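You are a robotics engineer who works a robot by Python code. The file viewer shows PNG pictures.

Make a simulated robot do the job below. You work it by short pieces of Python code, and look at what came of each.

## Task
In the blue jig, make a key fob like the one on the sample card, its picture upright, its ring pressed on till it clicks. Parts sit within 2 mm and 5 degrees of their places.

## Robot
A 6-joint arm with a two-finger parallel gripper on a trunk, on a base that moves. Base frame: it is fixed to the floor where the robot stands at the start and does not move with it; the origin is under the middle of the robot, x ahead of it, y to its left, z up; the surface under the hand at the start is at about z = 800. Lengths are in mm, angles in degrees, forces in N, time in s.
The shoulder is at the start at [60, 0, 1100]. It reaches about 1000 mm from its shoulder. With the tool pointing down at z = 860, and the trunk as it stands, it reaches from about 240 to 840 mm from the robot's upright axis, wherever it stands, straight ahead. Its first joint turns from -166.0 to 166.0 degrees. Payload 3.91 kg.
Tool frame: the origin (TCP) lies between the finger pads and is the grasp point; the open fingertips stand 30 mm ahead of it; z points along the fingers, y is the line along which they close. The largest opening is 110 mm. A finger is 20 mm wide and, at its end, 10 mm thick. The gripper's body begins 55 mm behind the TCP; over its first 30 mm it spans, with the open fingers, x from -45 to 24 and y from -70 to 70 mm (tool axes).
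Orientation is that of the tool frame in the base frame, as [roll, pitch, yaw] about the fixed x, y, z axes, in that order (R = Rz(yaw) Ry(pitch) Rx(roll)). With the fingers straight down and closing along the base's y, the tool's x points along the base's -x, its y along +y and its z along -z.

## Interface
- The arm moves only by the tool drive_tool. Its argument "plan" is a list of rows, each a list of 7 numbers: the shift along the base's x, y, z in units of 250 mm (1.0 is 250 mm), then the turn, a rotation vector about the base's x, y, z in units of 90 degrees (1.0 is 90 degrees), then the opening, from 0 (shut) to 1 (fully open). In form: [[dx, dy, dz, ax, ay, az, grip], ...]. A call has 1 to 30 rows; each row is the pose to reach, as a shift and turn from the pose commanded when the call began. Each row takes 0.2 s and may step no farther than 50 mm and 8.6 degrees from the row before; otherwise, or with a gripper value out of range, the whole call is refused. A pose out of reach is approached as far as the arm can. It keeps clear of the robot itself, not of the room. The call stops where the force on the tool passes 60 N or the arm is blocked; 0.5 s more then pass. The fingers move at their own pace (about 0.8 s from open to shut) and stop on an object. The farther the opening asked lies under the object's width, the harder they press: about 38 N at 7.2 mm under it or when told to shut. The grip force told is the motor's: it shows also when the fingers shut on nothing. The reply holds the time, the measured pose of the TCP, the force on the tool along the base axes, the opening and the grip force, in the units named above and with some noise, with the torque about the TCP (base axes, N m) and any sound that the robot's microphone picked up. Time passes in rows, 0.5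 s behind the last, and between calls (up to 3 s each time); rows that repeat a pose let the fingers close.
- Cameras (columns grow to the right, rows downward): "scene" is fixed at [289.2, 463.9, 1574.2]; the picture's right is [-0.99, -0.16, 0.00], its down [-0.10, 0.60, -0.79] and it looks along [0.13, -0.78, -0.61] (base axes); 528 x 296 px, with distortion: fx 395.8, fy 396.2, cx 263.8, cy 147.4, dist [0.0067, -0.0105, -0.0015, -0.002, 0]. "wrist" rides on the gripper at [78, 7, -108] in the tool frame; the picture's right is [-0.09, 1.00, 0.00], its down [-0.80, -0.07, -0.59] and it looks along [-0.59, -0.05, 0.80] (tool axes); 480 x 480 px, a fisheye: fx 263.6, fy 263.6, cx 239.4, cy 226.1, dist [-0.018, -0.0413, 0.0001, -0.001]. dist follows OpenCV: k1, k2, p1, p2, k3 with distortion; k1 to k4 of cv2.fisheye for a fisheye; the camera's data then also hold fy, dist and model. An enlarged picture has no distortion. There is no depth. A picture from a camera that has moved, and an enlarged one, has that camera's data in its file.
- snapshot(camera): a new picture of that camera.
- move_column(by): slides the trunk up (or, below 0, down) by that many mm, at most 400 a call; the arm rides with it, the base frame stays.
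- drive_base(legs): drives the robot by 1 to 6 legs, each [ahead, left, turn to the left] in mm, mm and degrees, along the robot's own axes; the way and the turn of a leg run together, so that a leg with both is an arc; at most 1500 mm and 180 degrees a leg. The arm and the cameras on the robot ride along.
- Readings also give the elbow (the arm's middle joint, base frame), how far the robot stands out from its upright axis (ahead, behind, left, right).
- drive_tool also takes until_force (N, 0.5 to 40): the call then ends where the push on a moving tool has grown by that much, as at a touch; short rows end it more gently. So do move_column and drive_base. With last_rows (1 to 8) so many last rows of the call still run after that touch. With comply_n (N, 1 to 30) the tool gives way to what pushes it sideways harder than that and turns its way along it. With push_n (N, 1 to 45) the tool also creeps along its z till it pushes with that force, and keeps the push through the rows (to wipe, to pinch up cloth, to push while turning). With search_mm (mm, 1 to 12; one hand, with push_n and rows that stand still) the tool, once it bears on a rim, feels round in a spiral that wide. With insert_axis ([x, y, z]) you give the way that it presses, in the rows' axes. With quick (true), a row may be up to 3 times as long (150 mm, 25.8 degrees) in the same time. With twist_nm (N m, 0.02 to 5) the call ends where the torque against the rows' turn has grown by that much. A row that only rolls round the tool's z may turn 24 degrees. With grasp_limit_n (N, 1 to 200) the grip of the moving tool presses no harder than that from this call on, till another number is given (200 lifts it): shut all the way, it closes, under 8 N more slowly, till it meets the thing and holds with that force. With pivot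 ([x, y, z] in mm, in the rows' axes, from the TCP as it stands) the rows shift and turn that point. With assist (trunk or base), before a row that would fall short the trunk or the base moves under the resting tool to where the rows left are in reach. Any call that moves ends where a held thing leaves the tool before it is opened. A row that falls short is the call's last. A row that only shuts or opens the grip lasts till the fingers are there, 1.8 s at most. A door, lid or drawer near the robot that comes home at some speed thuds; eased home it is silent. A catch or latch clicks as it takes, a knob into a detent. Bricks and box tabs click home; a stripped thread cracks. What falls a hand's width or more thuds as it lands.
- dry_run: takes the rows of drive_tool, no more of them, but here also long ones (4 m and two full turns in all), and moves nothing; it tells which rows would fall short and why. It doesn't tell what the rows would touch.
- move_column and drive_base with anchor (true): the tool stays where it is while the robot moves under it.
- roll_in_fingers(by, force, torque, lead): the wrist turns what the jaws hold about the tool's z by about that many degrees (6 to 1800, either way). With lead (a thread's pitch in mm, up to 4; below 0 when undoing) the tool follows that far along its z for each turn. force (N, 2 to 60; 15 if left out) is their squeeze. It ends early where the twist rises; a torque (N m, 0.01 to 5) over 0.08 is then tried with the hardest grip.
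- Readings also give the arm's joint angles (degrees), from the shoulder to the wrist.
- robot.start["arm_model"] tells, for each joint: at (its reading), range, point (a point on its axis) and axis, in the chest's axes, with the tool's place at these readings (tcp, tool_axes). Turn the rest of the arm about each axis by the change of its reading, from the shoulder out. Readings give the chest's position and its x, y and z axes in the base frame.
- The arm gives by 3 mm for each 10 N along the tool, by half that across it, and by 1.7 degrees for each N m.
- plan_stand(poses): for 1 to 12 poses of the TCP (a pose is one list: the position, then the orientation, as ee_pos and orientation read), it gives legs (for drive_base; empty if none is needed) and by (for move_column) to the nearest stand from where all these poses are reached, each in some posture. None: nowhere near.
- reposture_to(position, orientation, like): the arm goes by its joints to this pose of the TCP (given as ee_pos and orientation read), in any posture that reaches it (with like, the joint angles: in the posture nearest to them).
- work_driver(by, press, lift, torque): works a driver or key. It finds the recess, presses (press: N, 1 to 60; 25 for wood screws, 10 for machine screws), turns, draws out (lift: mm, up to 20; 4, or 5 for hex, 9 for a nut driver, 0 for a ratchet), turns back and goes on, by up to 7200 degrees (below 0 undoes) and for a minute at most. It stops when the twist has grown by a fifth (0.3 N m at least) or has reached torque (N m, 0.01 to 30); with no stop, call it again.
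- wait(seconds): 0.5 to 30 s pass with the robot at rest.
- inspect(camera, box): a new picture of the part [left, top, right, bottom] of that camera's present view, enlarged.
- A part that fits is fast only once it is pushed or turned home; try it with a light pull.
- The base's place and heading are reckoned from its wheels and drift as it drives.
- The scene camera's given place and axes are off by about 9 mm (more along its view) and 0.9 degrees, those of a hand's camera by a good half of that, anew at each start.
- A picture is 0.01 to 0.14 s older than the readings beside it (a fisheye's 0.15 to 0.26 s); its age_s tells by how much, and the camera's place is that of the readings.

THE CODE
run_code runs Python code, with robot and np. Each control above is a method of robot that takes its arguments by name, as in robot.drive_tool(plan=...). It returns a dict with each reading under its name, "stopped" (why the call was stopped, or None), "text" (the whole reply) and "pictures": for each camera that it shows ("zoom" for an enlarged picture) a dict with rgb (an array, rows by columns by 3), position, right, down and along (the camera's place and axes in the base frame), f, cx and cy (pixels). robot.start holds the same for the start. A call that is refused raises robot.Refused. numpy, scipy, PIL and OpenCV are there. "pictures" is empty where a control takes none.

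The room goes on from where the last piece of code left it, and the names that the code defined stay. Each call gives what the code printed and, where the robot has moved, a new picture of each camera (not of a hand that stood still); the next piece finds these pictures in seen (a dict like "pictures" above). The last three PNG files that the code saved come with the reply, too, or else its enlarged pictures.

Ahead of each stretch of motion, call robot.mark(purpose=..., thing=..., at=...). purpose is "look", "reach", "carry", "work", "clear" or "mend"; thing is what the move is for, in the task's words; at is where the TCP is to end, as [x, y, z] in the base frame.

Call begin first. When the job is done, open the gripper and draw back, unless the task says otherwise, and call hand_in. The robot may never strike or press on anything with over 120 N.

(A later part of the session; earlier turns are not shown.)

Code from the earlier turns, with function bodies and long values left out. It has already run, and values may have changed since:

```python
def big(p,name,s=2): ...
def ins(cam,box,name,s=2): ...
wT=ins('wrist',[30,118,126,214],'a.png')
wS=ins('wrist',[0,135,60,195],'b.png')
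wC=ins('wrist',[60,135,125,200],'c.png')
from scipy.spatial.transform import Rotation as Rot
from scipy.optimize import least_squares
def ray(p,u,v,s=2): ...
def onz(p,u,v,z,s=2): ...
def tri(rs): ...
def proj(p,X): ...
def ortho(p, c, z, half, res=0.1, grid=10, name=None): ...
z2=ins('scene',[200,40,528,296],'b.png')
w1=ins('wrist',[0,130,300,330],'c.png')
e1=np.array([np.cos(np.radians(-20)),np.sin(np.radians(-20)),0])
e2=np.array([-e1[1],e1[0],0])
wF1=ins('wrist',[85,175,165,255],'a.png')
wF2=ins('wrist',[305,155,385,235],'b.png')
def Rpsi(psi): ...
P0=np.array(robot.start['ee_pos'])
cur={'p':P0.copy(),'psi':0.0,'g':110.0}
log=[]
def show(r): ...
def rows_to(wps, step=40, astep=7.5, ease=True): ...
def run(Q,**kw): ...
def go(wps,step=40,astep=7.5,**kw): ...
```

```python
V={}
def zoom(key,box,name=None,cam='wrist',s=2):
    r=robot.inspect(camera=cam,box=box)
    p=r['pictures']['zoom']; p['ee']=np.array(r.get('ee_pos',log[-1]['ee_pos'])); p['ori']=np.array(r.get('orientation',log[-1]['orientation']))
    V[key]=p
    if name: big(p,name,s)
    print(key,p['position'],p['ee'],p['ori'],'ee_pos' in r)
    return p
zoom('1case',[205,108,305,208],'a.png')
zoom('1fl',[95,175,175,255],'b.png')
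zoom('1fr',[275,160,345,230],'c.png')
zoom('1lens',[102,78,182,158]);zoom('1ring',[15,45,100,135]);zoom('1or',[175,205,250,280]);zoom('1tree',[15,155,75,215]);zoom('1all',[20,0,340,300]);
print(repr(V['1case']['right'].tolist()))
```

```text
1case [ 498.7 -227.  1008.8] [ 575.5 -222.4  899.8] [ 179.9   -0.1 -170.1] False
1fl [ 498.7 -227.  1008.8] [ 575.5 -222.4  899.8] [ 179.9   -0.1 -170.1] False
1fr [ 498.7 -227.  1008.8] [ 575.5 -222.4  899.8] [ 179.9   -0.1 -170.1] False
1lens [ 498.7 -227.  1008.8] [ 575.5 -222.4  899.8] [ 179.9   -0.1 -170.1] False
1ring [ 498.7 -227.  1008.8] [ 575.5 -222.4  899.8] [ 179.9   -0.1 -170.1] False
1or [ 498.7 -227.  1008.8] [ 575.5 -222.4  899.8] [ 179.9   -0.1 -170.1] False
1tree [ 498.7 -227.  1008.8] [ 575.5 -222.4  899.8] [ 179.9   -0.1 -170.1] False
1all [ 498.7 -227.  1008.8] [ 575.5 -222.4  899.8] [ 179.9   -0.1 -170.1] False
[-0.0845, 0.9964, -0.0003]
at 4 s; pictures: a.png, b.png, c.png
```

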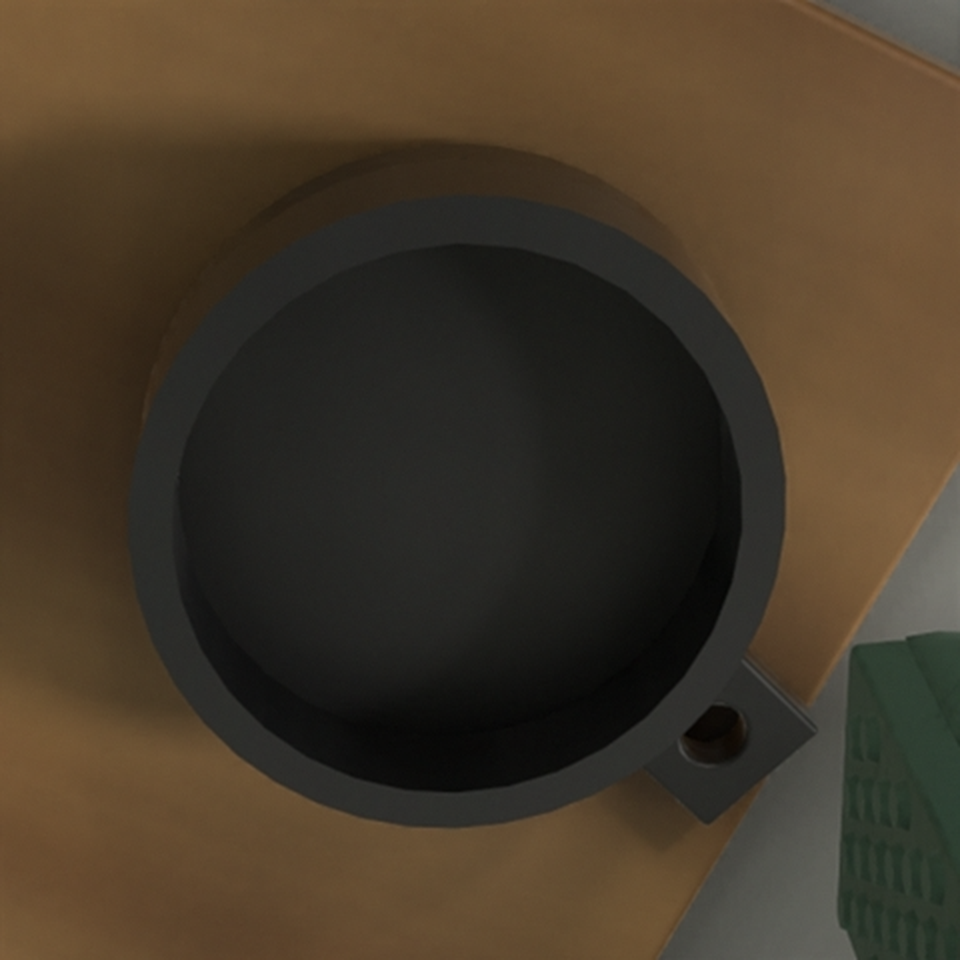

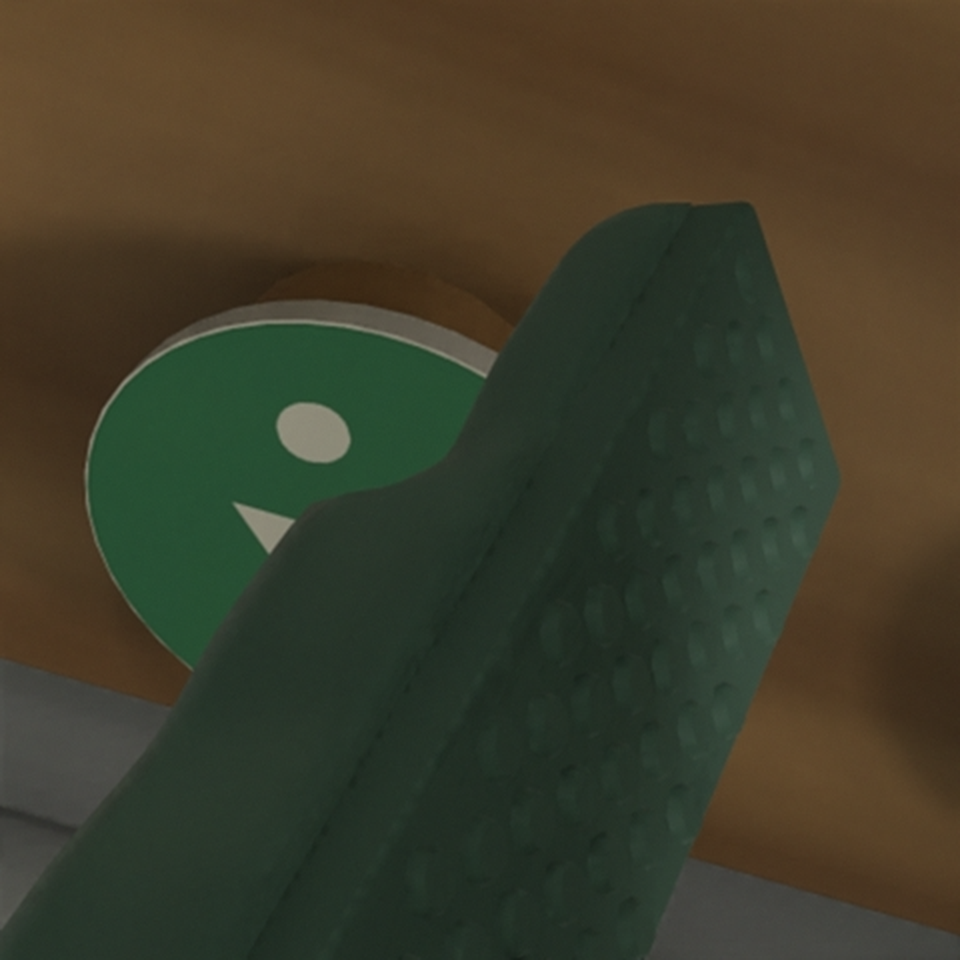

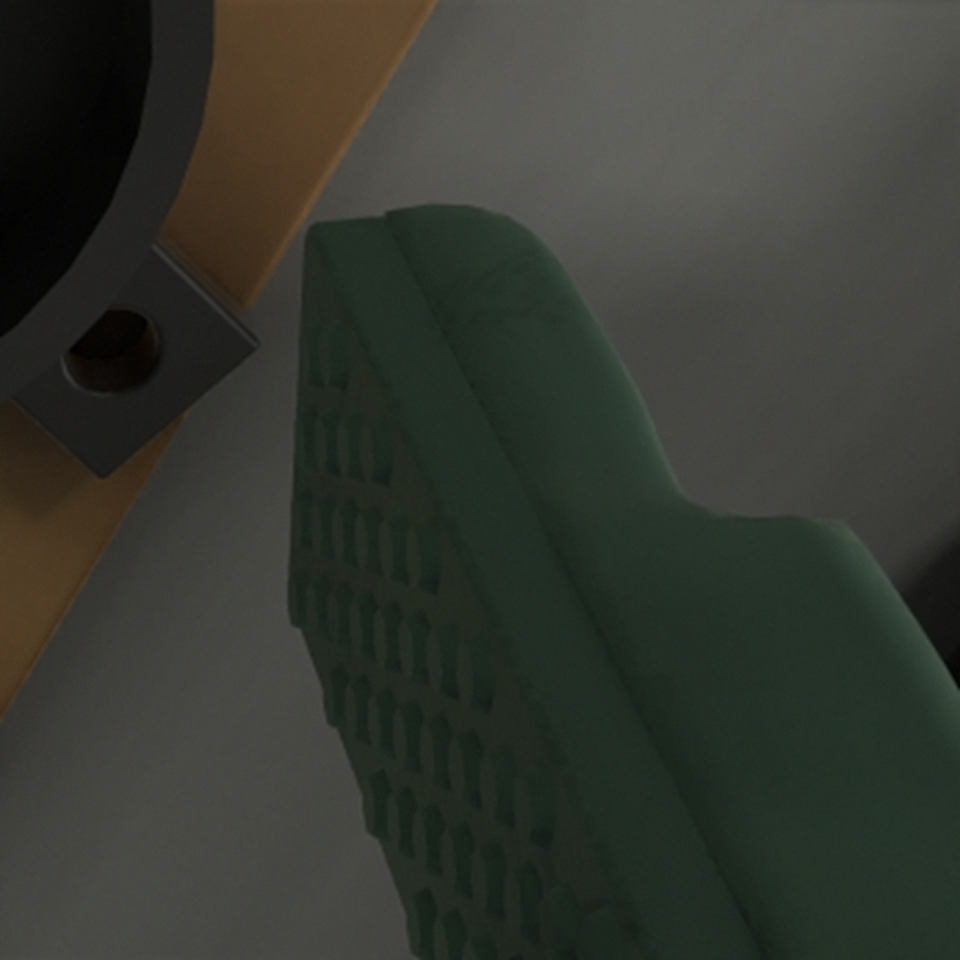

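```python
for p in (wF1,wF2,wT,wS,wC,w1): p['ee']=P0.copy(); p['ori']=np.array([180.,0,180])
V.update({'0fl':wF1,'0fr':wF2,'0T':wT,'0C':wC})
def Rt(p): return Rot.from_euler('xyz',p['ori'],degrees=True)
for k,a in [('1fl',(752,202)),('1fl',(842,480)),('1fr',(306,225)),('1fr',(287,612))]:
    p=V[k];print(Rt(p).inv().apply(onz(p,*a,p['ee'][2]-30)-p['ee']))
for k in ('0fl','1fl'):
    p=V[k];print(Rt(p).inv().apply(p['position']-p['ee']),Rt(p).inv().apply([p['right'],p['down'],p['along']]).round(4).tolist())
big(V['1or'],'a.png');big(V['1tree'],'b.png');big(V['1all'],'c.png')
```

```text
[  9.29 -48.84  29.93]
[-11.08 -48.71  29.9 ]
[10.08 37.53 30.08]
[-11.17  37.6   30.05]
[  77.3    9.1 -109. ] [[-0.0872, 0.9962, -0.0004], [-0.802, -0.0704, -0.5931], [-0.5909, -0.0514, 0.8051]]
[  76.64    8.86 -108.85] [[-0.0881, 0.9961, 0.0019], [-0.8012, -0.0698, -0.5942], [-0.5918, -0.0538, 0.8043]]
at 4 s; pictures: a.png, b.png, c.png
```

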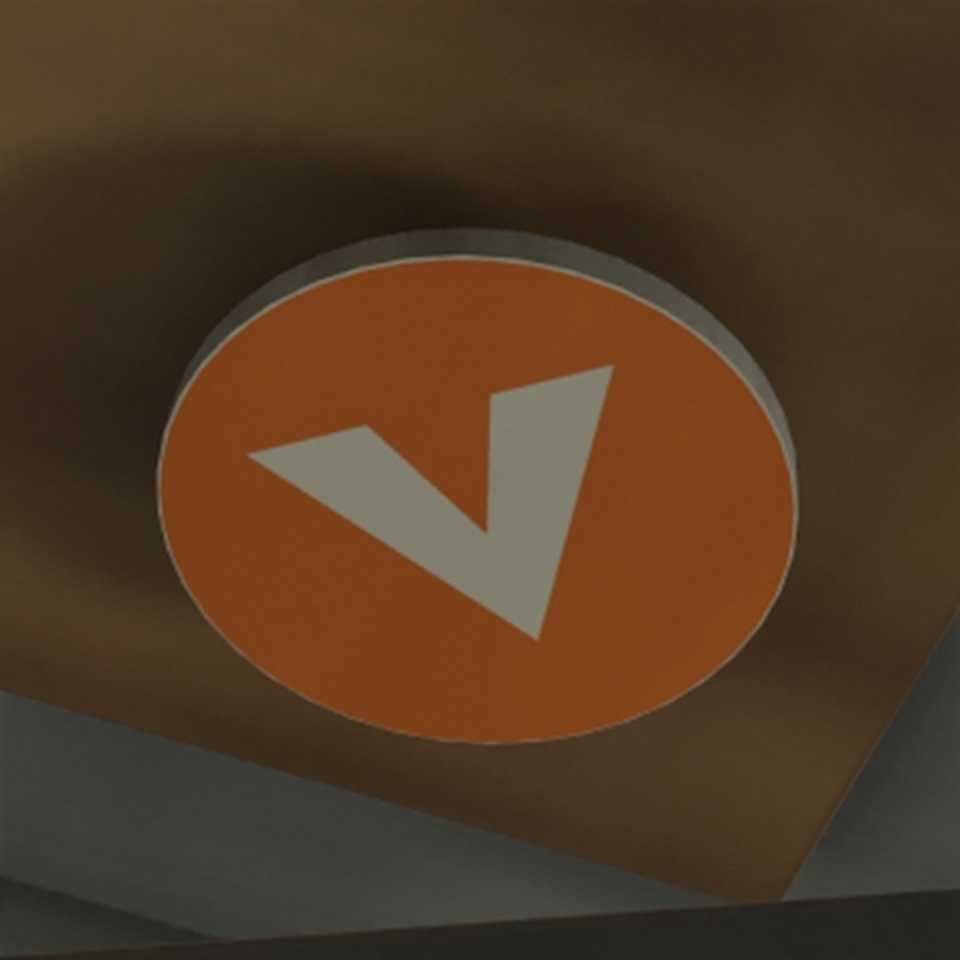

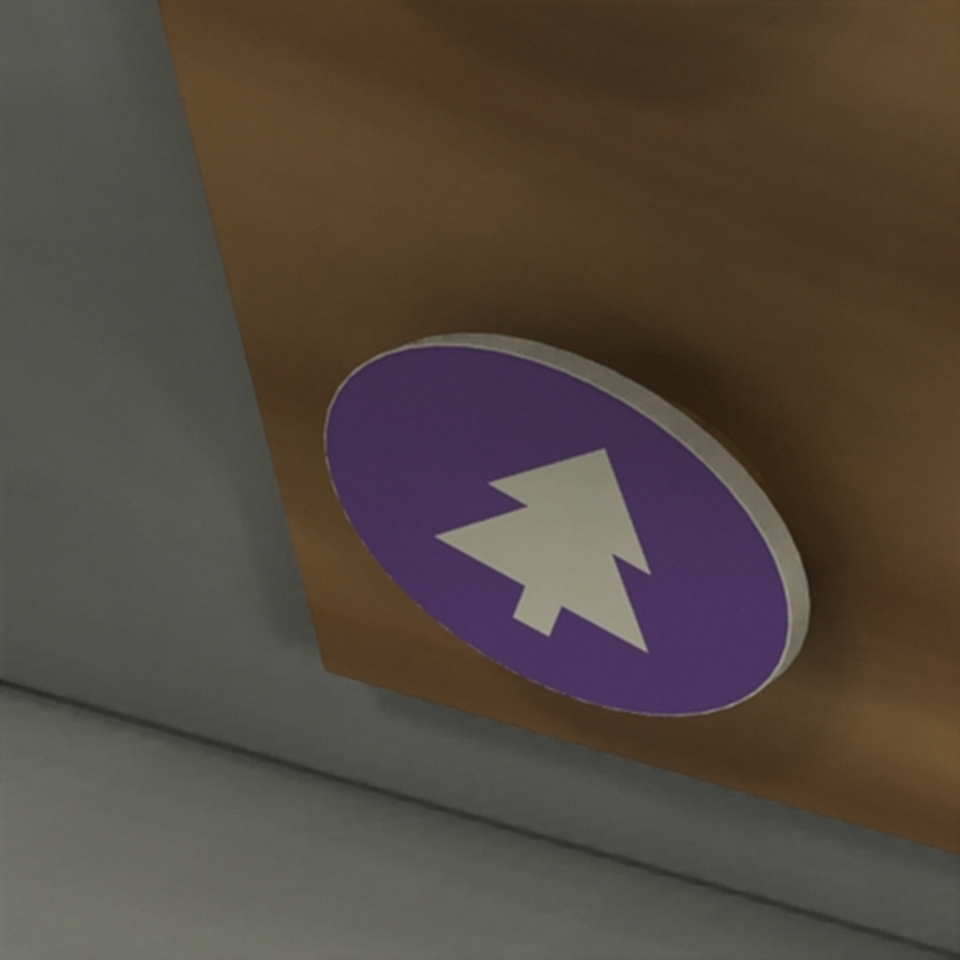

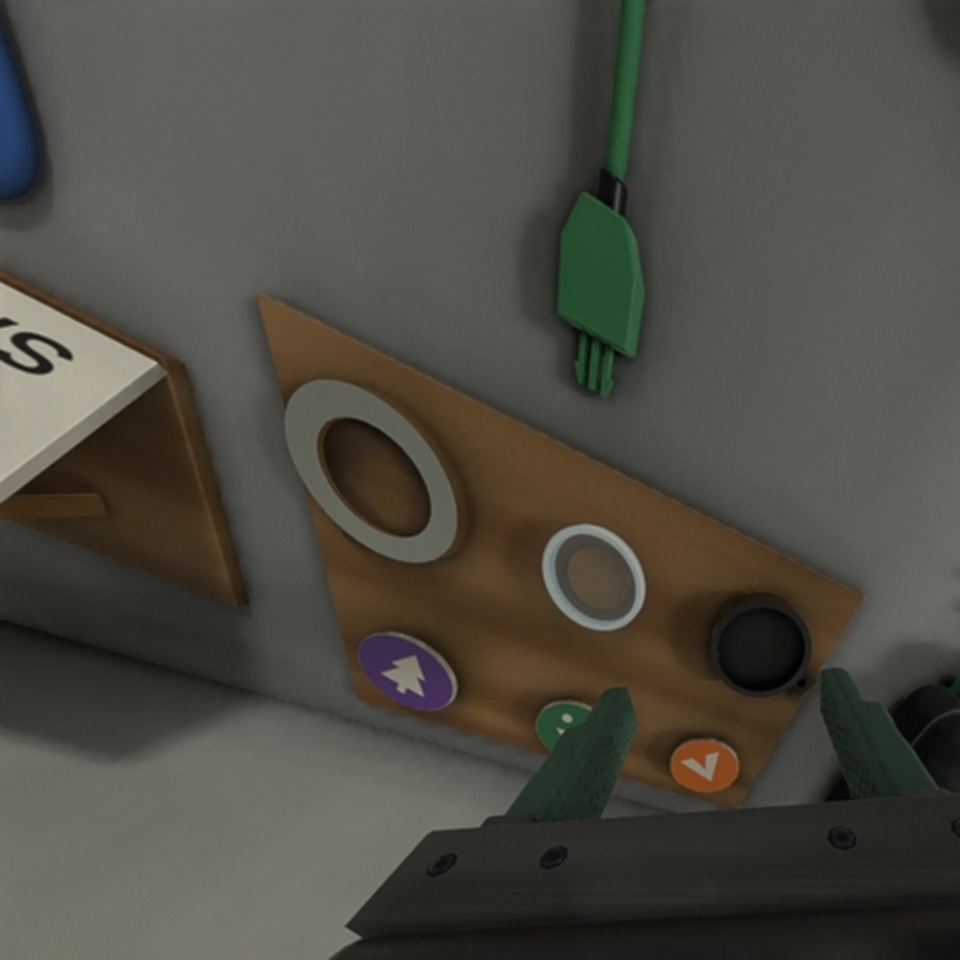

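```python
big(V['1lens'],'a.png');big(V['1ring'],'b.png')
```

```text
at 4 s; pictures: a.png, b.png
```

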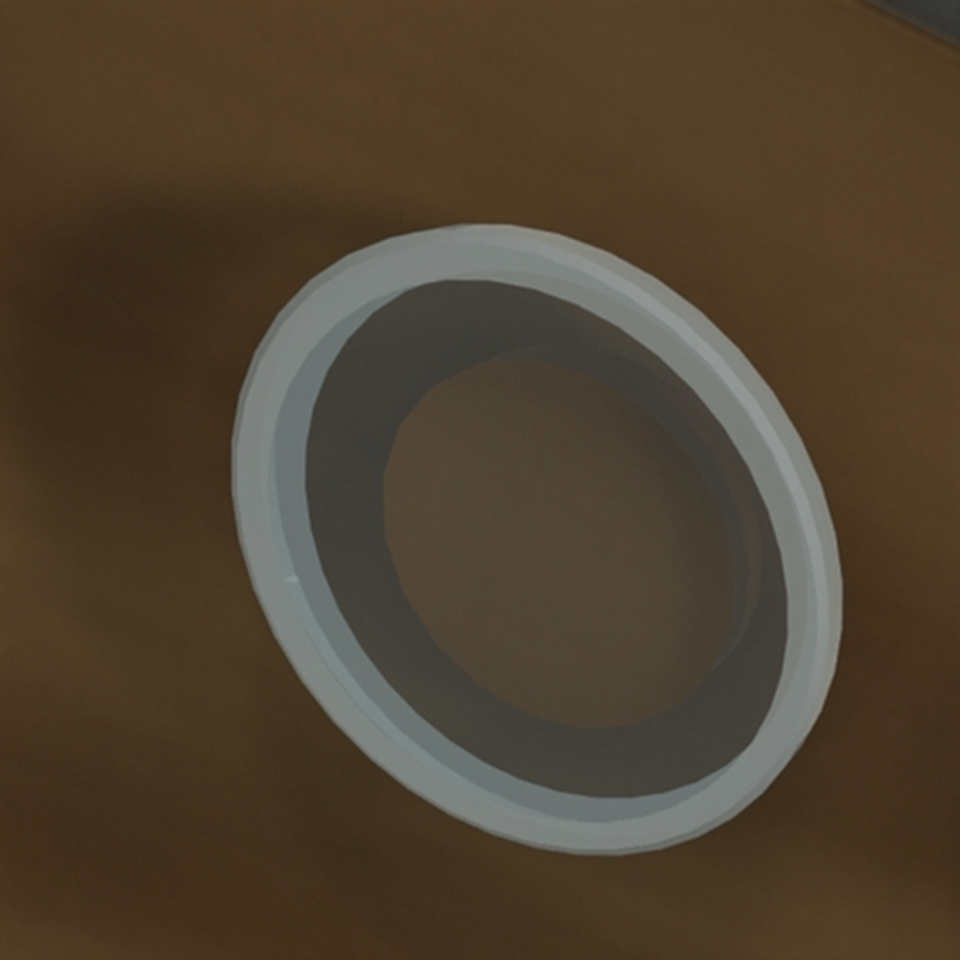

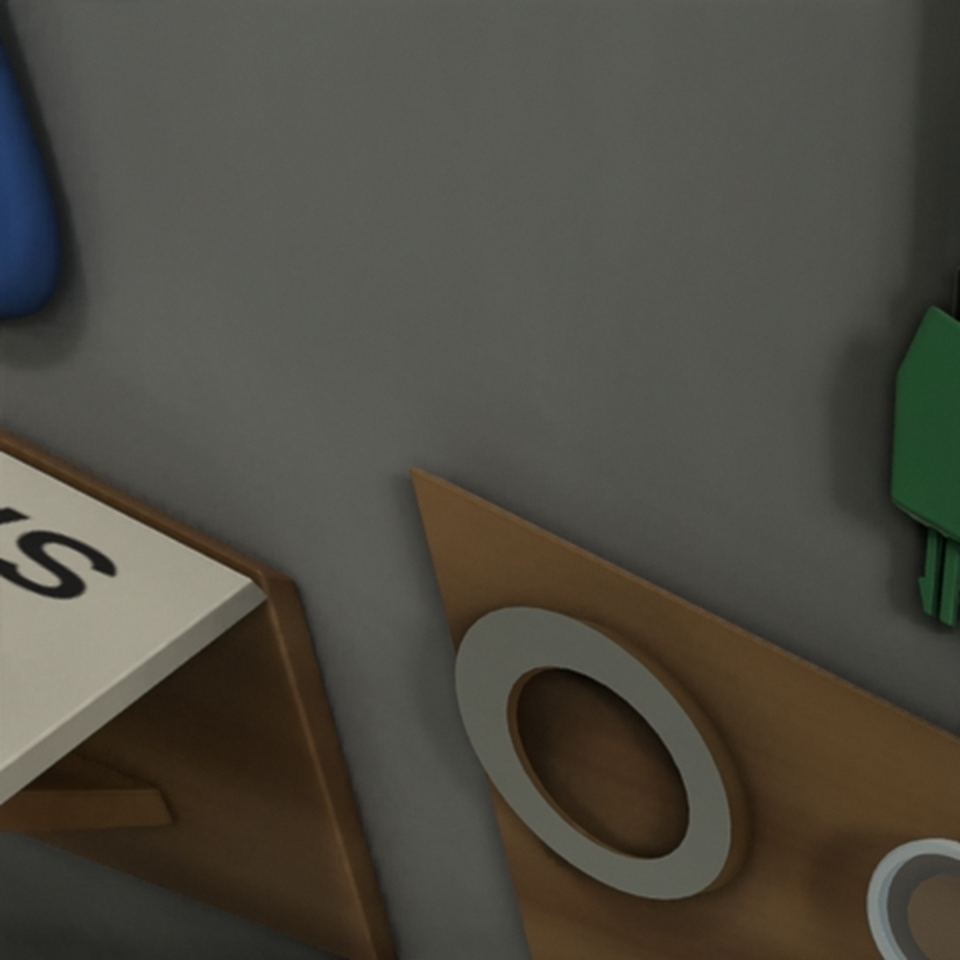

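```python
Cn=np.array([77.1,9.0,-108.9]); 
p=V['0fl']; Mn=Rt(p).inv().apply([p['right'],p['down'],p['along']]).T   # cam axes in tool
Mn=Rot.from_matrix(Mn).as_matrix()
V['0S']=wS
def toolpose(p):
    Rc=Rot.from_matrix(np.array([p['right'],p['down'],p['along']]).T).as_matrix()
    R=Rc@Mn.T; return R,np.array(p['position'])-R@Cn
def corr(p,c,dp=None,tool=False):
    R,t=toolpose(p)
    if dp is not None: R=Rot.from_rotvec(dp[3:6],degrees=True).as_matrix()@R; t=t+dp[:3]
    if tool: R=np.eye(3);t=np.zeros(3)
    M=R@Rot.from_rotvec(c[3:6],degrees=True).as_matrix()@Mn
    q=dict(p);q.update(position=t+R@(Cn+c[:3]),right=M[:,0],down=M[:,1],along=M[:,2],f=p['f']*(1+c[6]/100));return q
def pr2(p,X): return (proj(p,X)+0.5)*2-0.5
fing=[('0fl',(617,240),1,-1,110.1),('0fl',(720,500),-1,-1,110.1),('0fr',(207,284),1,1,110.1),('0fr',(174,575),-1,1,110.1),
('1fl',(752,202),1,-1,80),('1fl',(842,480),-1,-1,80),('1fr',(306,225),1,1,80),('1fr',(287,612),-1,1,80)]
obs={'Vtip':[('0C',734,813),('0fl',288,278),('1or',538,641)],'Vlo':[('0C',623,761),('0fl',168,223),('1or',247,455)],'Vro':[('0C',708,715),('0fl',259,174),('1or',614,364)],
'Vn':[('0C',702,777),('0fl',251,240),('1or',487,535)],'sun':[('0C',293,676),('1fl',313,432)],'peak':[('0C',280,709),('1fl',232,501)],
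'Ttop':[('0T',366,603),('1tree',606,448)],'Tl':[('0T',331,637),('1tree',434,537)],'Tr':[('0T',390,663),('1tree',648,653)],
'hole':[('0C',829,488),('1case',714,735)],'tray1':[('0T',155,256),('1ring',411,469)],'tray2':[('0T',311,690),('1tree',326,669)],'tray3':[('0C',868,246),('1all',862,597)],'card':[('0S',557,384),('1ring',252,580)]}
groups=[['Vtip','Vlo','Vro','Vn','sun','peak','Ttop','Tl','Tr'],['tray1','tray2','tray3']]
def angres(q,X,u,v):
    o,d=ray(q,u,v); e=(X-o)/np.linalg.norm(X-o); return (e-d)
def BA(verbose=True,fs=0.3):
    global cal,PT,DP
    names=list(obs); stn=sorted({o[0][0] for n in names for o in obs[n]})
    X0=np.array([tri([ray(V[k],u,v) for k,u,v in obs[n]])[0] for n in names])
    def unpack(x): return x[:7],x[7:9],dict(zip(stn,x[9:9+6*len(stn)].reshape(-1,6))),dict(zip(names,x[9+6*len(stn):].reshape(-1,3)))
    def f(x):
        c,fg,dp,X=unpack(x); res=[c[:3]/6,c[3:6]/0.6,[c[6]/fs],[(fg[0]-10)/0.5,(fg[1]-0.8)/0.6]]
        for s in stn: res+= [dp[s][:3]/0.4,dp[s][3:]/0.06]
        Q={}
        for n in names:
            for k,u,v in obs[n]:
                if k not in Q: Q[k]=corr(V[k],c,dp[k[0]])
                res.append(angres(Q[k],X[n],u,v)/0.0006)
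        for k,a,sx,sy,w in fing:
            res.append(angres(corr(V[k],c,tool=True),np.array([sx*fg[0],sy*(w/2+fg[1]),30]),*a)/0.0012)
        for g in groups:
            z=np.array([X[n][2] for n in g]); res.append((z-z.mean())/0.2)
        return np.concatenate(res)
    s=least_squares(f,np.r_[np.zeros(7),10,1,np.zeros(6*len(stn)),X0.ravel()])
    cal,fg,DP,PT=unpack(s.x); sd=np.sqrt(np.diag(np.linalg.inv(s.jac.T@s.jac)))
    print('cost',s.cost,len(s.fun)-len(s.x),'cal',cal,'sd',sd[:7],'fg',fg)
    if verbose:
        for k in DP: print(k,DP[k])
        sX=unpack(sd)[3]
        for n in names: print(n,PT[n],sX[n])
BA()
```

```text
cost 14.24755895217601 90 cal [-4.19  3.38  6.68 -0.48  0.11  0.2  -0.01] sd [0.65 0.38 1.04 0.1  0.15 0.1  0.28] fg [9.77 0.96]
0 [-0.01 -0.04  0.03  0.    0.    0.  ]
1 [ 0.01  0.04 -0.03  0.01  0.   -0.01]
Vtip [ 668.87 -229.53  822.75] [0.86 0.5  1.18]
Vlo [ 652.51 -250.61  822.75] [0.83 0.5  1.19]
Vro [ 642.51 -224.96  822.66] [0.81 0.48 1.18]
Vn [ 658.67 -233.5   822.78] [0.84 0.5  1.18]
sun [ 623.31 -318.35  822.72] [0.8  0.59 1.19]
peak [ 630.93 -326.62  822.67] [0.81 0.62 1.19]
Ttop [ 588.61 -390.79  822.73] [0.8  0.78 1.19]
Tl [ 601.18 -415.1   822.72] [0.83 0.86 1.19]
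Tr [ 614.83 -397.85  822.72] [0.83 0.8  1.19]
hole [ 593.51 -178.24  813.55] [0.79 0.46 1.22]
tray1 [ 459.92 -399.25  805.57] [0.84 0.91 1.23]
tray2 [ 631.12 -457.46  805.56] [0.96 1.17 1.23]
tray3 [ 543.96 -152.62  805.47] [0.76 0.48 1.2 ]
card [ 481.14 -451.06  804.6 ] [0.87 2.89 2.81]
at 4 s; pictures: none, as the robot has not moved
```

```python
from scipy.ndimage import map_coordinates, gaussian_filter1d
def C(k): return corr(V[k],cal,DP.get(k[0]))
def edgepts(p,c,z,r,win=1.0,ang=None,pol=0):
    th=np.radians(np.arange(0,360,3) if ang is None else np.array(ang)); rr=np.arange(r-win,r+win,0.03)
    out=[];img=p['rgb'].astype(float);H,W=img.shape[:2]
    for t in th:
        X=np.stack([c[0]+rr*np.cos(t),c[1]+rr*np.sin(t),np.full(len(rr),z)],-1);uv=proj(p,X)
        if uv.min()<1 or uv[:,0].max()>W-2 or uv[:,1].max()>H-2: continue
        pr=np.stack([map_coordinates(img[...,ch],[uv[:,1],uv[:,0]],order=1) for ch in range(3)],-1)
        px=np.linalg.norm(uv[-1]-uv[0])/len(rr)
        g=gaussian_filter1d(pr,0.6/px,axis=0,order=1,mode='nearest')/px
        m=np.linalg.norm(g,axis=1) if pol==0 else pol*g.sum(1)/1.7
        i=m.argmax()
        if 0<i<len(rr)-1 and m[i]>1.5: out.append(uv[i])
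    return np.array(out)
def backz(p,uv,z):
    d=np.array(p['along'])[None]+np.outer((uv[:,0]-p['cx'])/p['f'],p['right'])+np.outer((uv[:,1]-p['cy'])/p['f'],p['down'])
    return p['position']+d*((z-p['position'][2])/d[:,2])[:,None]
def fitc(ps,c,z,r,win=1.2,fixz=False,fixr=False,ang=None,pol=0,name=''):
    x=np.array([c[0],c[1],z,r],float)
    for w in (win,min(win,0.8),min(win,0.6)):
        E=[edgepts(p,x[:2],x[2],x[3],w,ang,pol) for p in ps]
        def f(y):
            return np.concatenate([np.linalg.norm(backz(p,e,y[2])[:,:2]-y[:2],axis=1)-y[3] for p,e in zip(ps,E) if len(e)]+[[(y[2]-z)*100*fixz]*50,[(y[3]-r)*100*fixr]*50])
        s=least_squares(f,x,loss='soft_l1',f_scale=0.06);x=s.x
    print(name,x,'n',[len(e) for e in E],'med',np.median(abs(s.fun[:-100])).round(3))
    return x
_=ortho(C('1case'),(575,-208),822,45,0.1,5,'a.png')
_=ortho(C('1lens'),(542,-295),824,45,0.1,5,'b.png')
_=ortho(C('1ring'),(512,-380),826,45,0.1,5,'c.png')
```

```text
at 4 s; pictures: a.png, b.png, c.png
```

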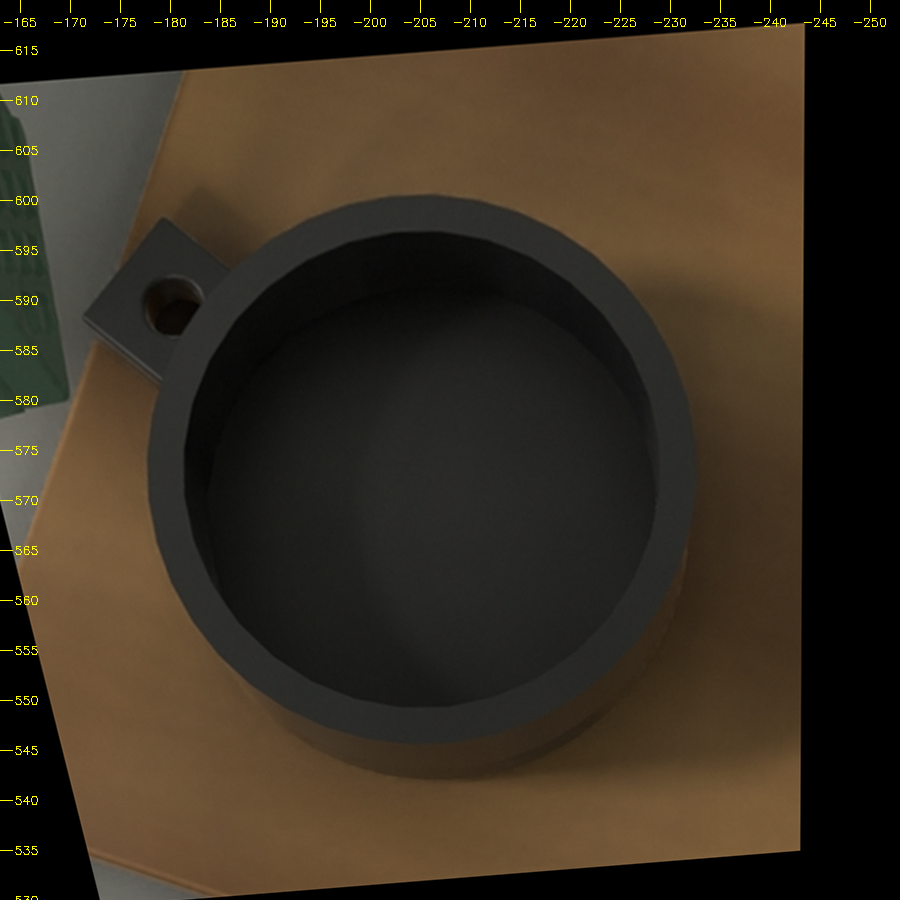

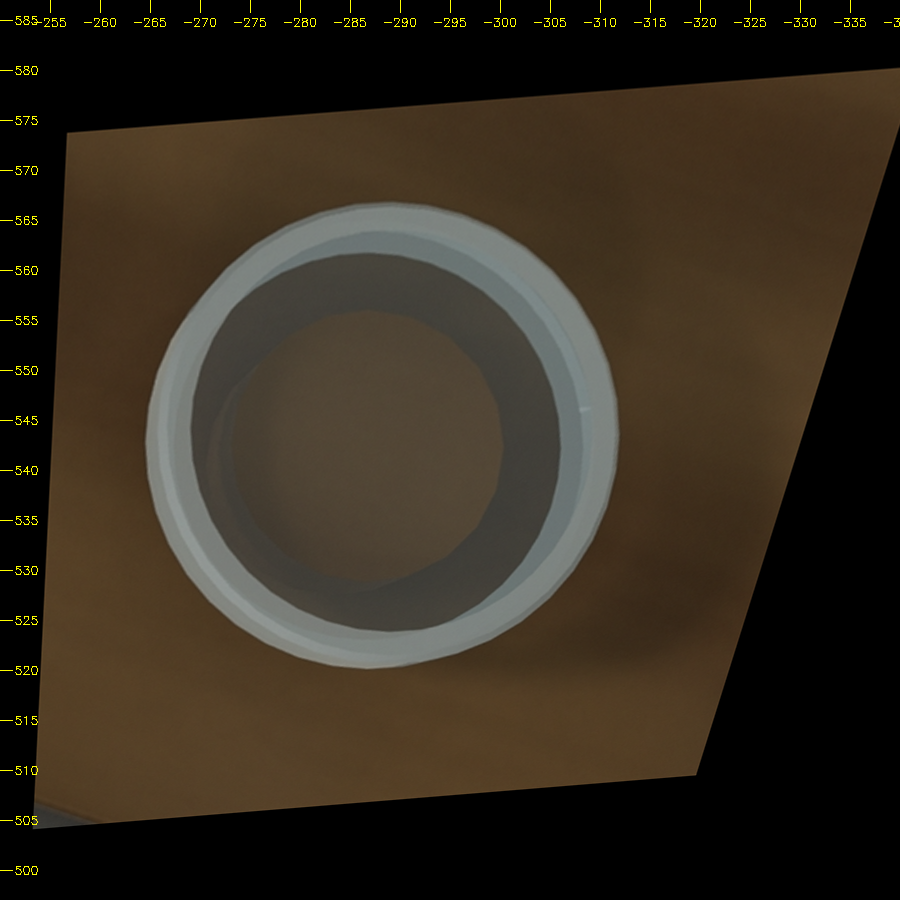

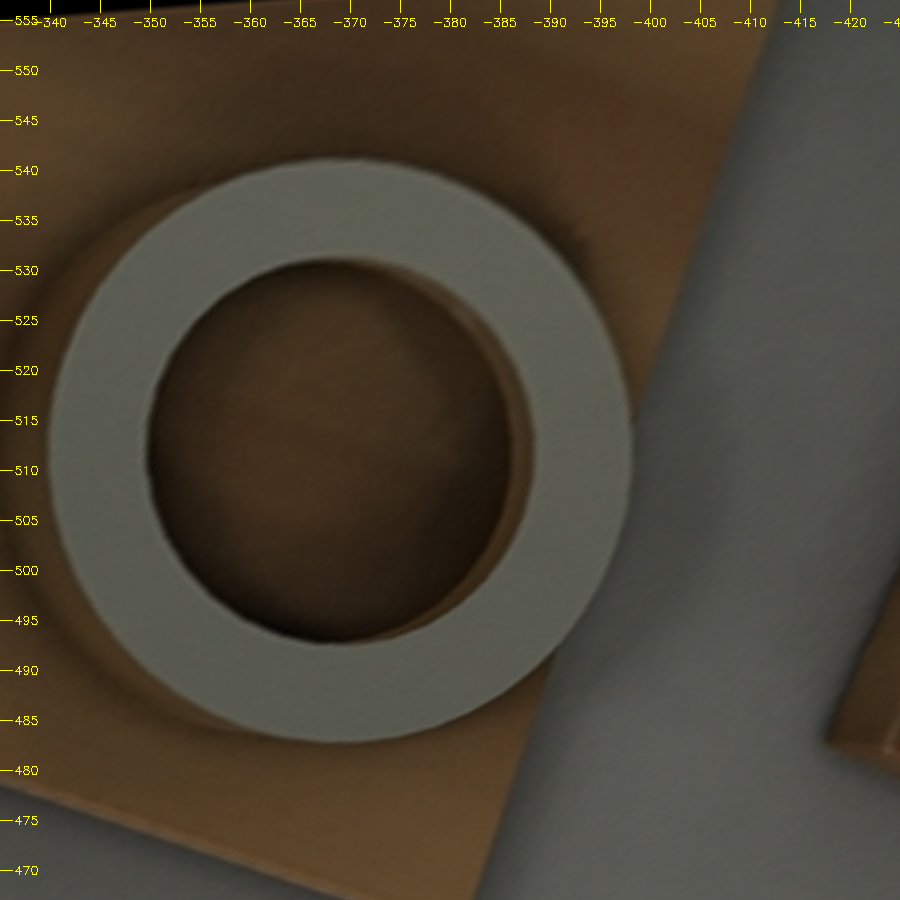

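```python
def along_to(p,X,z):
    o=p['position'];return o+(np.array(X[:3])-o)*(z-o[2])/(X[2]-o[2])
def two(k1,c,z,r,k0,uv0,name,**kw):
    a=fitc([C(k1)],c,z,r,fixz=True,name=name+' v1',**kw)
    d=a[:3]-C(k1)['position'];X,e=tri([(C(k1)['position'],d/np.linalg.norm(d)),ray(C(k0),*uv0)]);print(X,e)
    X=along_to(C(k1),a,X[2]); r=a[3]*(C(k1)['position'][2]-X[2])/(C(k1)['position'][2]-z)
    return fitc([C(k1),C(k0)],X,X[2],r,name=name,**kw)
ci=two('1case',(573.1,-205.1),822,23.7,'0C',(647,422),'case in')
co=fitc([C('1case')],ci,ci[2],ci[3]+3.6,fixz=True,name='case out')
cb=fitc([C('1case')],ci,805.5,co[3],fixz=True,fixr=True,ang=np.arange(150,240,2),name='case bottom')
ro=two('1ring',(512,-369),826,29.2,'0T',(285,403),'ring out')
oo=tri([ray(C('1or'),478,505),ray(C('0C'),695,769)])[0];print(oo)
oo=fitc([C('1or')],onz(C('1or'),478,512,822.7),822.7,22.8,win=1.5,fixz=True,name='orange')
print(onz(C('1or'),463,255,822.7),[ (z,onz(C('1or'),463,228,z)) for z in (820.7,819.7,818.7)])
for z in (812.5,813.5):
    a=onz(C('1case'),816,729,z);b=onz(C('1case'),708,824,z);h=onz(C('1case'),714,735,z);m=(a+b)/2
    print(np.linalg.norm(a-b),np.degrees(np.arctan2(*(a-b)[1::-1]))-90,np.degrees(np.arctan2(*(m-ci[:3])[1::-1])),np.linalg.norm((m-ci[:3])[:2]),np.degrees(np.arctan2(*(h-ci[:3])[1::-1])))
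```

```text
case in v1 [ 573.1  -205.12  822.     23.79] n [120] med 0.027
[ 571.39 -205.47  825.79] [np.float64(0.21), np.float64(0.21)]
case in [ 571.59 -205.51  825.93   23.27] n [120, 120] med 0.031
case out [ 571.57 -205.51  825.93   26.86] n [120] med 0.029
case bottom [ 572.48 -205.23  805.5    26.86] n [45] med 0.058
ring out v1 [ 511.95 -368.97  826.     29.16] n [120] med 0.03
[ 512.61 -381.28  811.42] [np.float64(0.23), np.float64(0.23)]
ring out [ 512.38 -375.57  818.09   30.49] n [120, 120] med 0.041
[ 656.4  -234.25  822.38]
orange [ 656.85 -234.2   822.7    22.98] n [120] med 0.044
[ 633.84 -235.6   822.7 ] [(820.7, array([ 633.03, -235.77,  820.7 ])), (819.7, array([ 633.75, -235.84,  819.7 ])), (818.7, array([ 634.47, -235.91,  818.7 ]))]
13.49670361533829 52.342687211567466 51.13293953807488 42.102151130595274 50.83369917265511
13.425513550468747 52.34268721156704 51.44573098739293 41.57966089884743 51.202619890328336
at 4 s; pictures: none, as the robot has not moved
```

```python
robot.mark(purpose='reach',thing='key fob case',at=[571.6,-205.5,849])
r=go([((573,-205.2,872),10,74),((573,-205.2,849),10,72)],step=20)
zoom('2case',[180,135,290,245],'a.png')
zoom('2or',[160,235,240,315],'b.png')
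zoom('2all',[20,60,200,280],'c.png')
zoom('2lens',[55,110,145,200]);
```

```text
{'time_s': 5.1, 'ee_pos': [571.8, -203.3, 850.6], 'orientation': [179.8, -0.2, -170.1], 'ft_force': [1.1, 0.2, 0.4], 'wrist_torque': [0.02, 0.02, -0.03], 'width': 73.0, 'gripper_force': 0.0, 'stopped': None, 'joint angles': [14.9, 59.6, 0.0, 79.2, -0.1, 41.3, -24.8], 'chest position': [1.7, 0.3, 1099.9]}
["joints allow a turn about the tool's z of: [190.0, -140.0]"]
2case [ 494.1 -210.2  959.8] [ 571.8 -203.3  850.6] [ 179.8   -0.2 -170.1] False
2or [ 494.1 -210.2  959.8] [ 571.8 -203.3  850.6] [ 179.8   -0.2 -170.1] False
2all [ 494.1 -210.2  959.8] [ 571.8 -203.3  850.6] [ 179.8   -0.2 -170.1] False
2lens [ 494.1 -210.2  959.8] [ 571.8 -203.3  850.6] [ 179.8   -0.2 -170.1] False
at 5 s; pictures: scene, wrist, a.png, b.png, c.png
```

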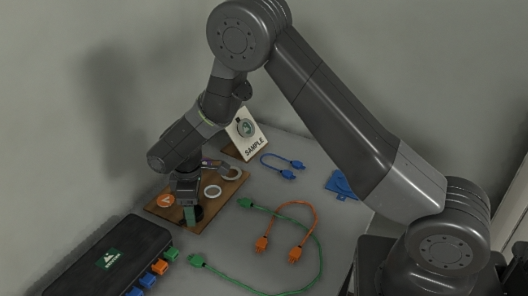

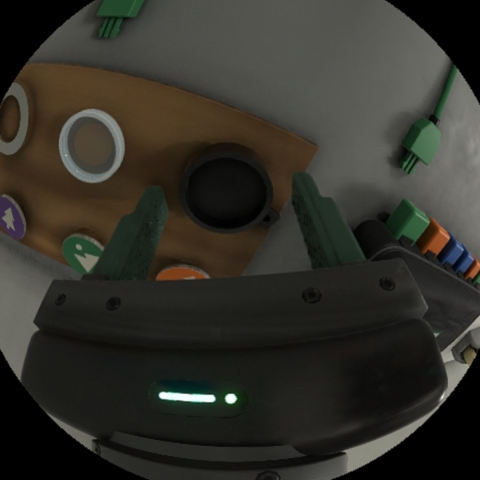

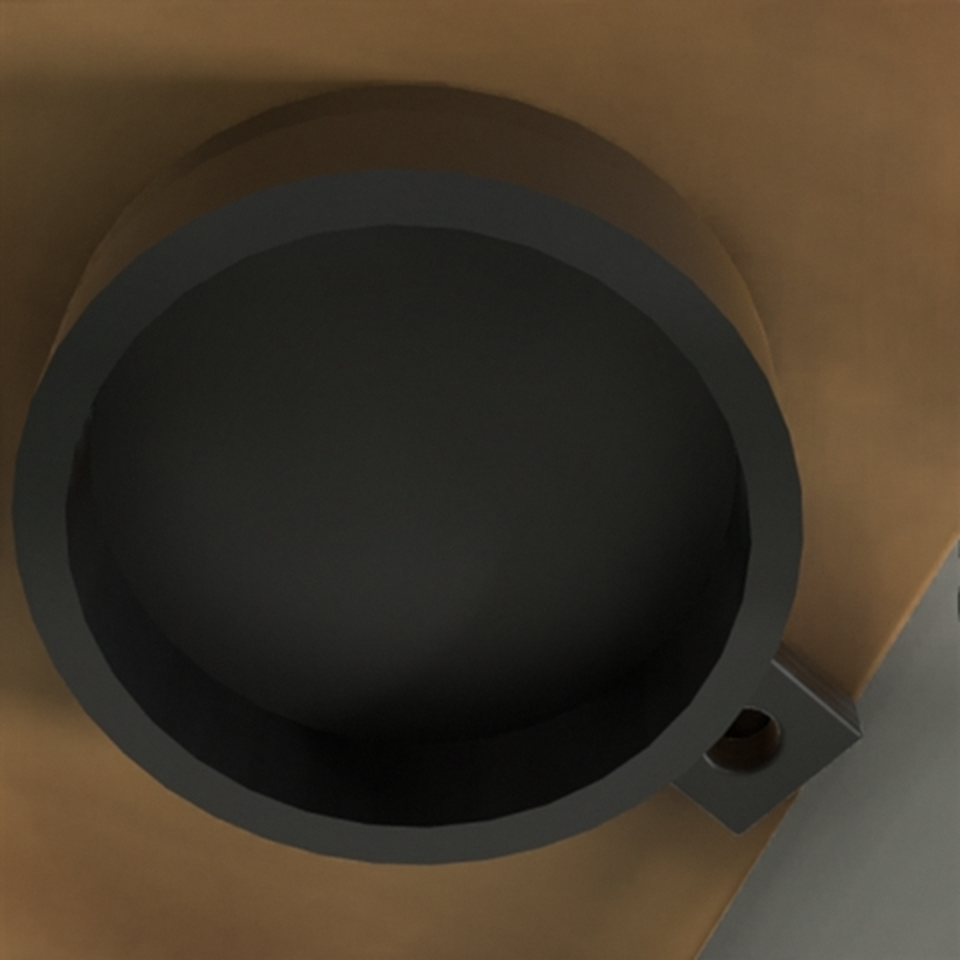

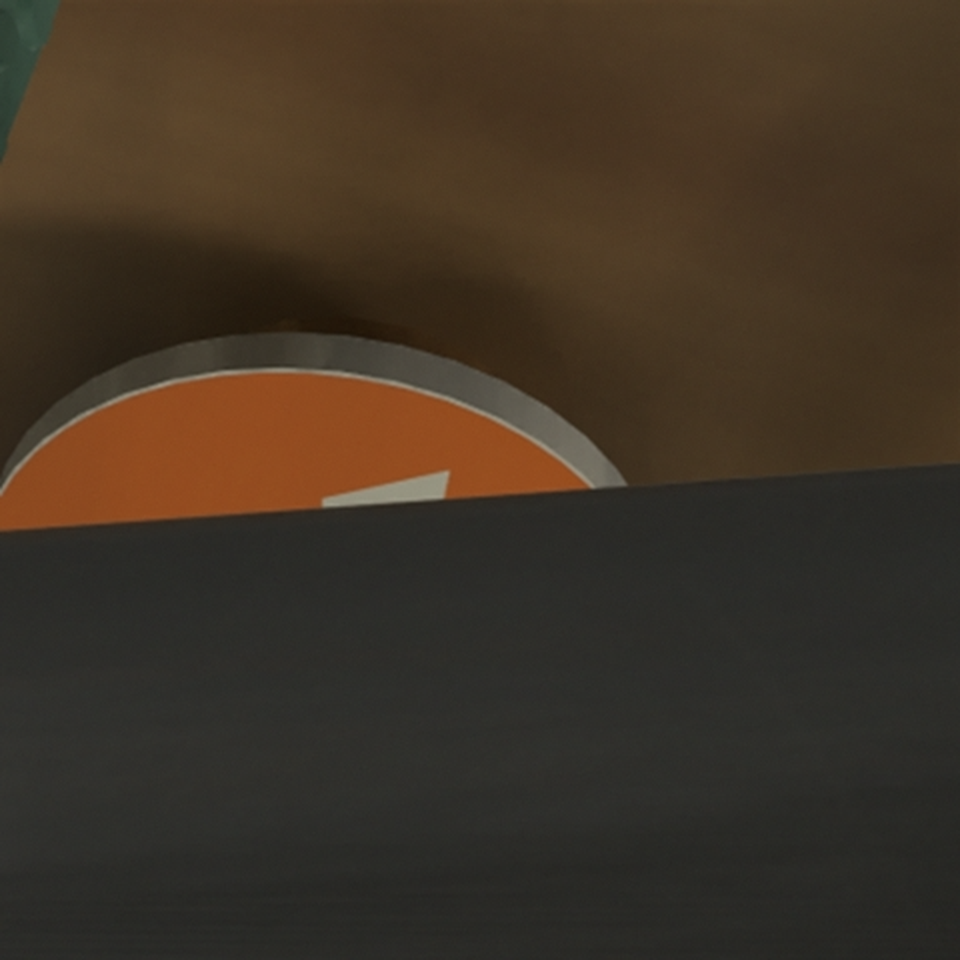

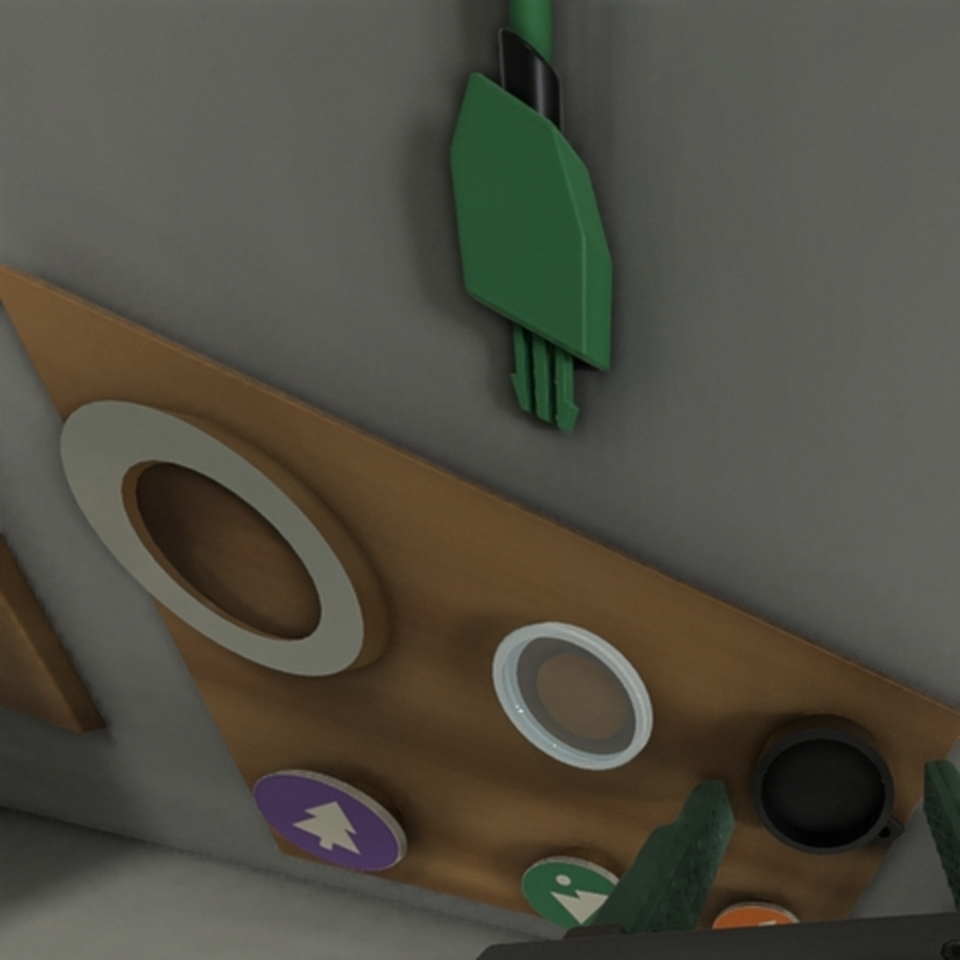

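```python
zoom('2caseb',[175,130,295,250]);zoom('2gr',[55,222,115,282],'a.png');zoom('2fl',[110,175,180,245],'b.png');zoom('2fr',[270,135,350,215],'c.png')
r=robot.snapshot(camera='wrist');print({k:v for k,v in r.items() if k!='pictures'},r['pictures']['wrist']['position'])
print([ (l['pictures']['wrist']['position'] if l['pictures'] else None) for l in log])
Cn=np.array([77.8,6.8,-108.0])
for k in ('0C','1case','2case','2caseb'): R,t=toolpose(V[k]);print(t,Rot.from_matrix(R).as_euler('xyz',degrees=True))
BA()
ci=fitc([C('1case')],ci+[0,2,0,0],ci[2],ci[3],win=2.5,fixz=True,name='1')
for k in ('2case','2caseb'): fitc([C(k)],ci,ci[2],ci[3],fixz=True,name=k)
```

```text
2caseb [ 494.1 -210.2  959.8] [ 571.8 -203.3  850.6] [ 179.8   -0.2 -170.1] False
2gr [ 494.1 -210.2  959.8] [ 571.8 -203.3  850.6] [ 179.8   -0.2 -170.1] False
2fl [ 494.1 -210.2  959.8] [ 571.8 -203.3  850.6] [ 179.8   -0.2 -170.1] False
2fr [ 494.1 -210.2  959.8] [ 571.8 -203.3  850.6] [ 179.8   -0.2 -170.1] False
{'stopped': None, 'text': 'taken', 'taken': ''} [ 494.1 -210.2  959.8]
[None, None]
[ 498.4  100.8 1225.9] [180.   0. 180.]
[ 576.47 -220.47  900.76] [-179.97   -0.03 -170.15]
[ 571.67 -203.56  851.62] [ 179.99   -0.13 -170.1 ]
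[ 571.67 -203.56  851.62] [ 179.99   -0.13 -170.1 ]
cost 14.481660507171334 90 cal [-5.04  5.56  5.75 -0.49  0.16  0.2  -0.03] sd [0.65 0.38 1.04 0.1  0.15 0.1  0.28] fg [9.77 0.96]
0 [-0.03 -0.04  0.03 -0.    0.    0.  ]
1 [ 0.03  0.04 -0.03  0.01  0.   -0.01]
Vtip [ 669.12 -227.24  823.61] [0.86 0.5  1.18]
Vlo [ 652.77 -248.32  823.61] [0.83 0.5  1.19]
Vro [ 642.77 -222.67  823.53] [0.81 0.48 1.18]
Vn [ 658.92 -231.21  823.64] [0.84 0.5  1.18]
sun [ 623.58 -316.06  823.59] [0.8  0.59 1.19]
peak [ 631.21 -324.32  823.53] [0.81 0.62 1.19]
Ttop [ 588.9  -388.51  823.59] [0.8  0.78 1.19]
Tl [ 601.47 -412.82  823.58] [0.83 0.86 1.19]
Tr [ 615.12 -395.55  823.58] [0.83 0.8  1.19]
hole [ 593.77 -175.96  814.47] [0.79 0.46 1.22]
tray1 [ 460.2  -396.98  806.53] [0.84 0.91 1.23]
tray2 [ 631.32 -455.04  806.52] [0.95 1.17 1.23]
tray3 [ 544.23 -150.35  806.43] [0.76 0.48 1.2 ]
card [ 481.42 -448.74  805.6 ] [0.87 2.89 2.81]
1 [ 572.2  -203.13  825.93   23.39] n [120] med 0.029
2case [ 570.99 -204.27  825.93   23.02] n [120] med 0.025
2caseb [ 570.95 -204.3   825.93   22.99] n [120] med 0.03
at 5 s; pictures: a.png, b.png, c.png
```

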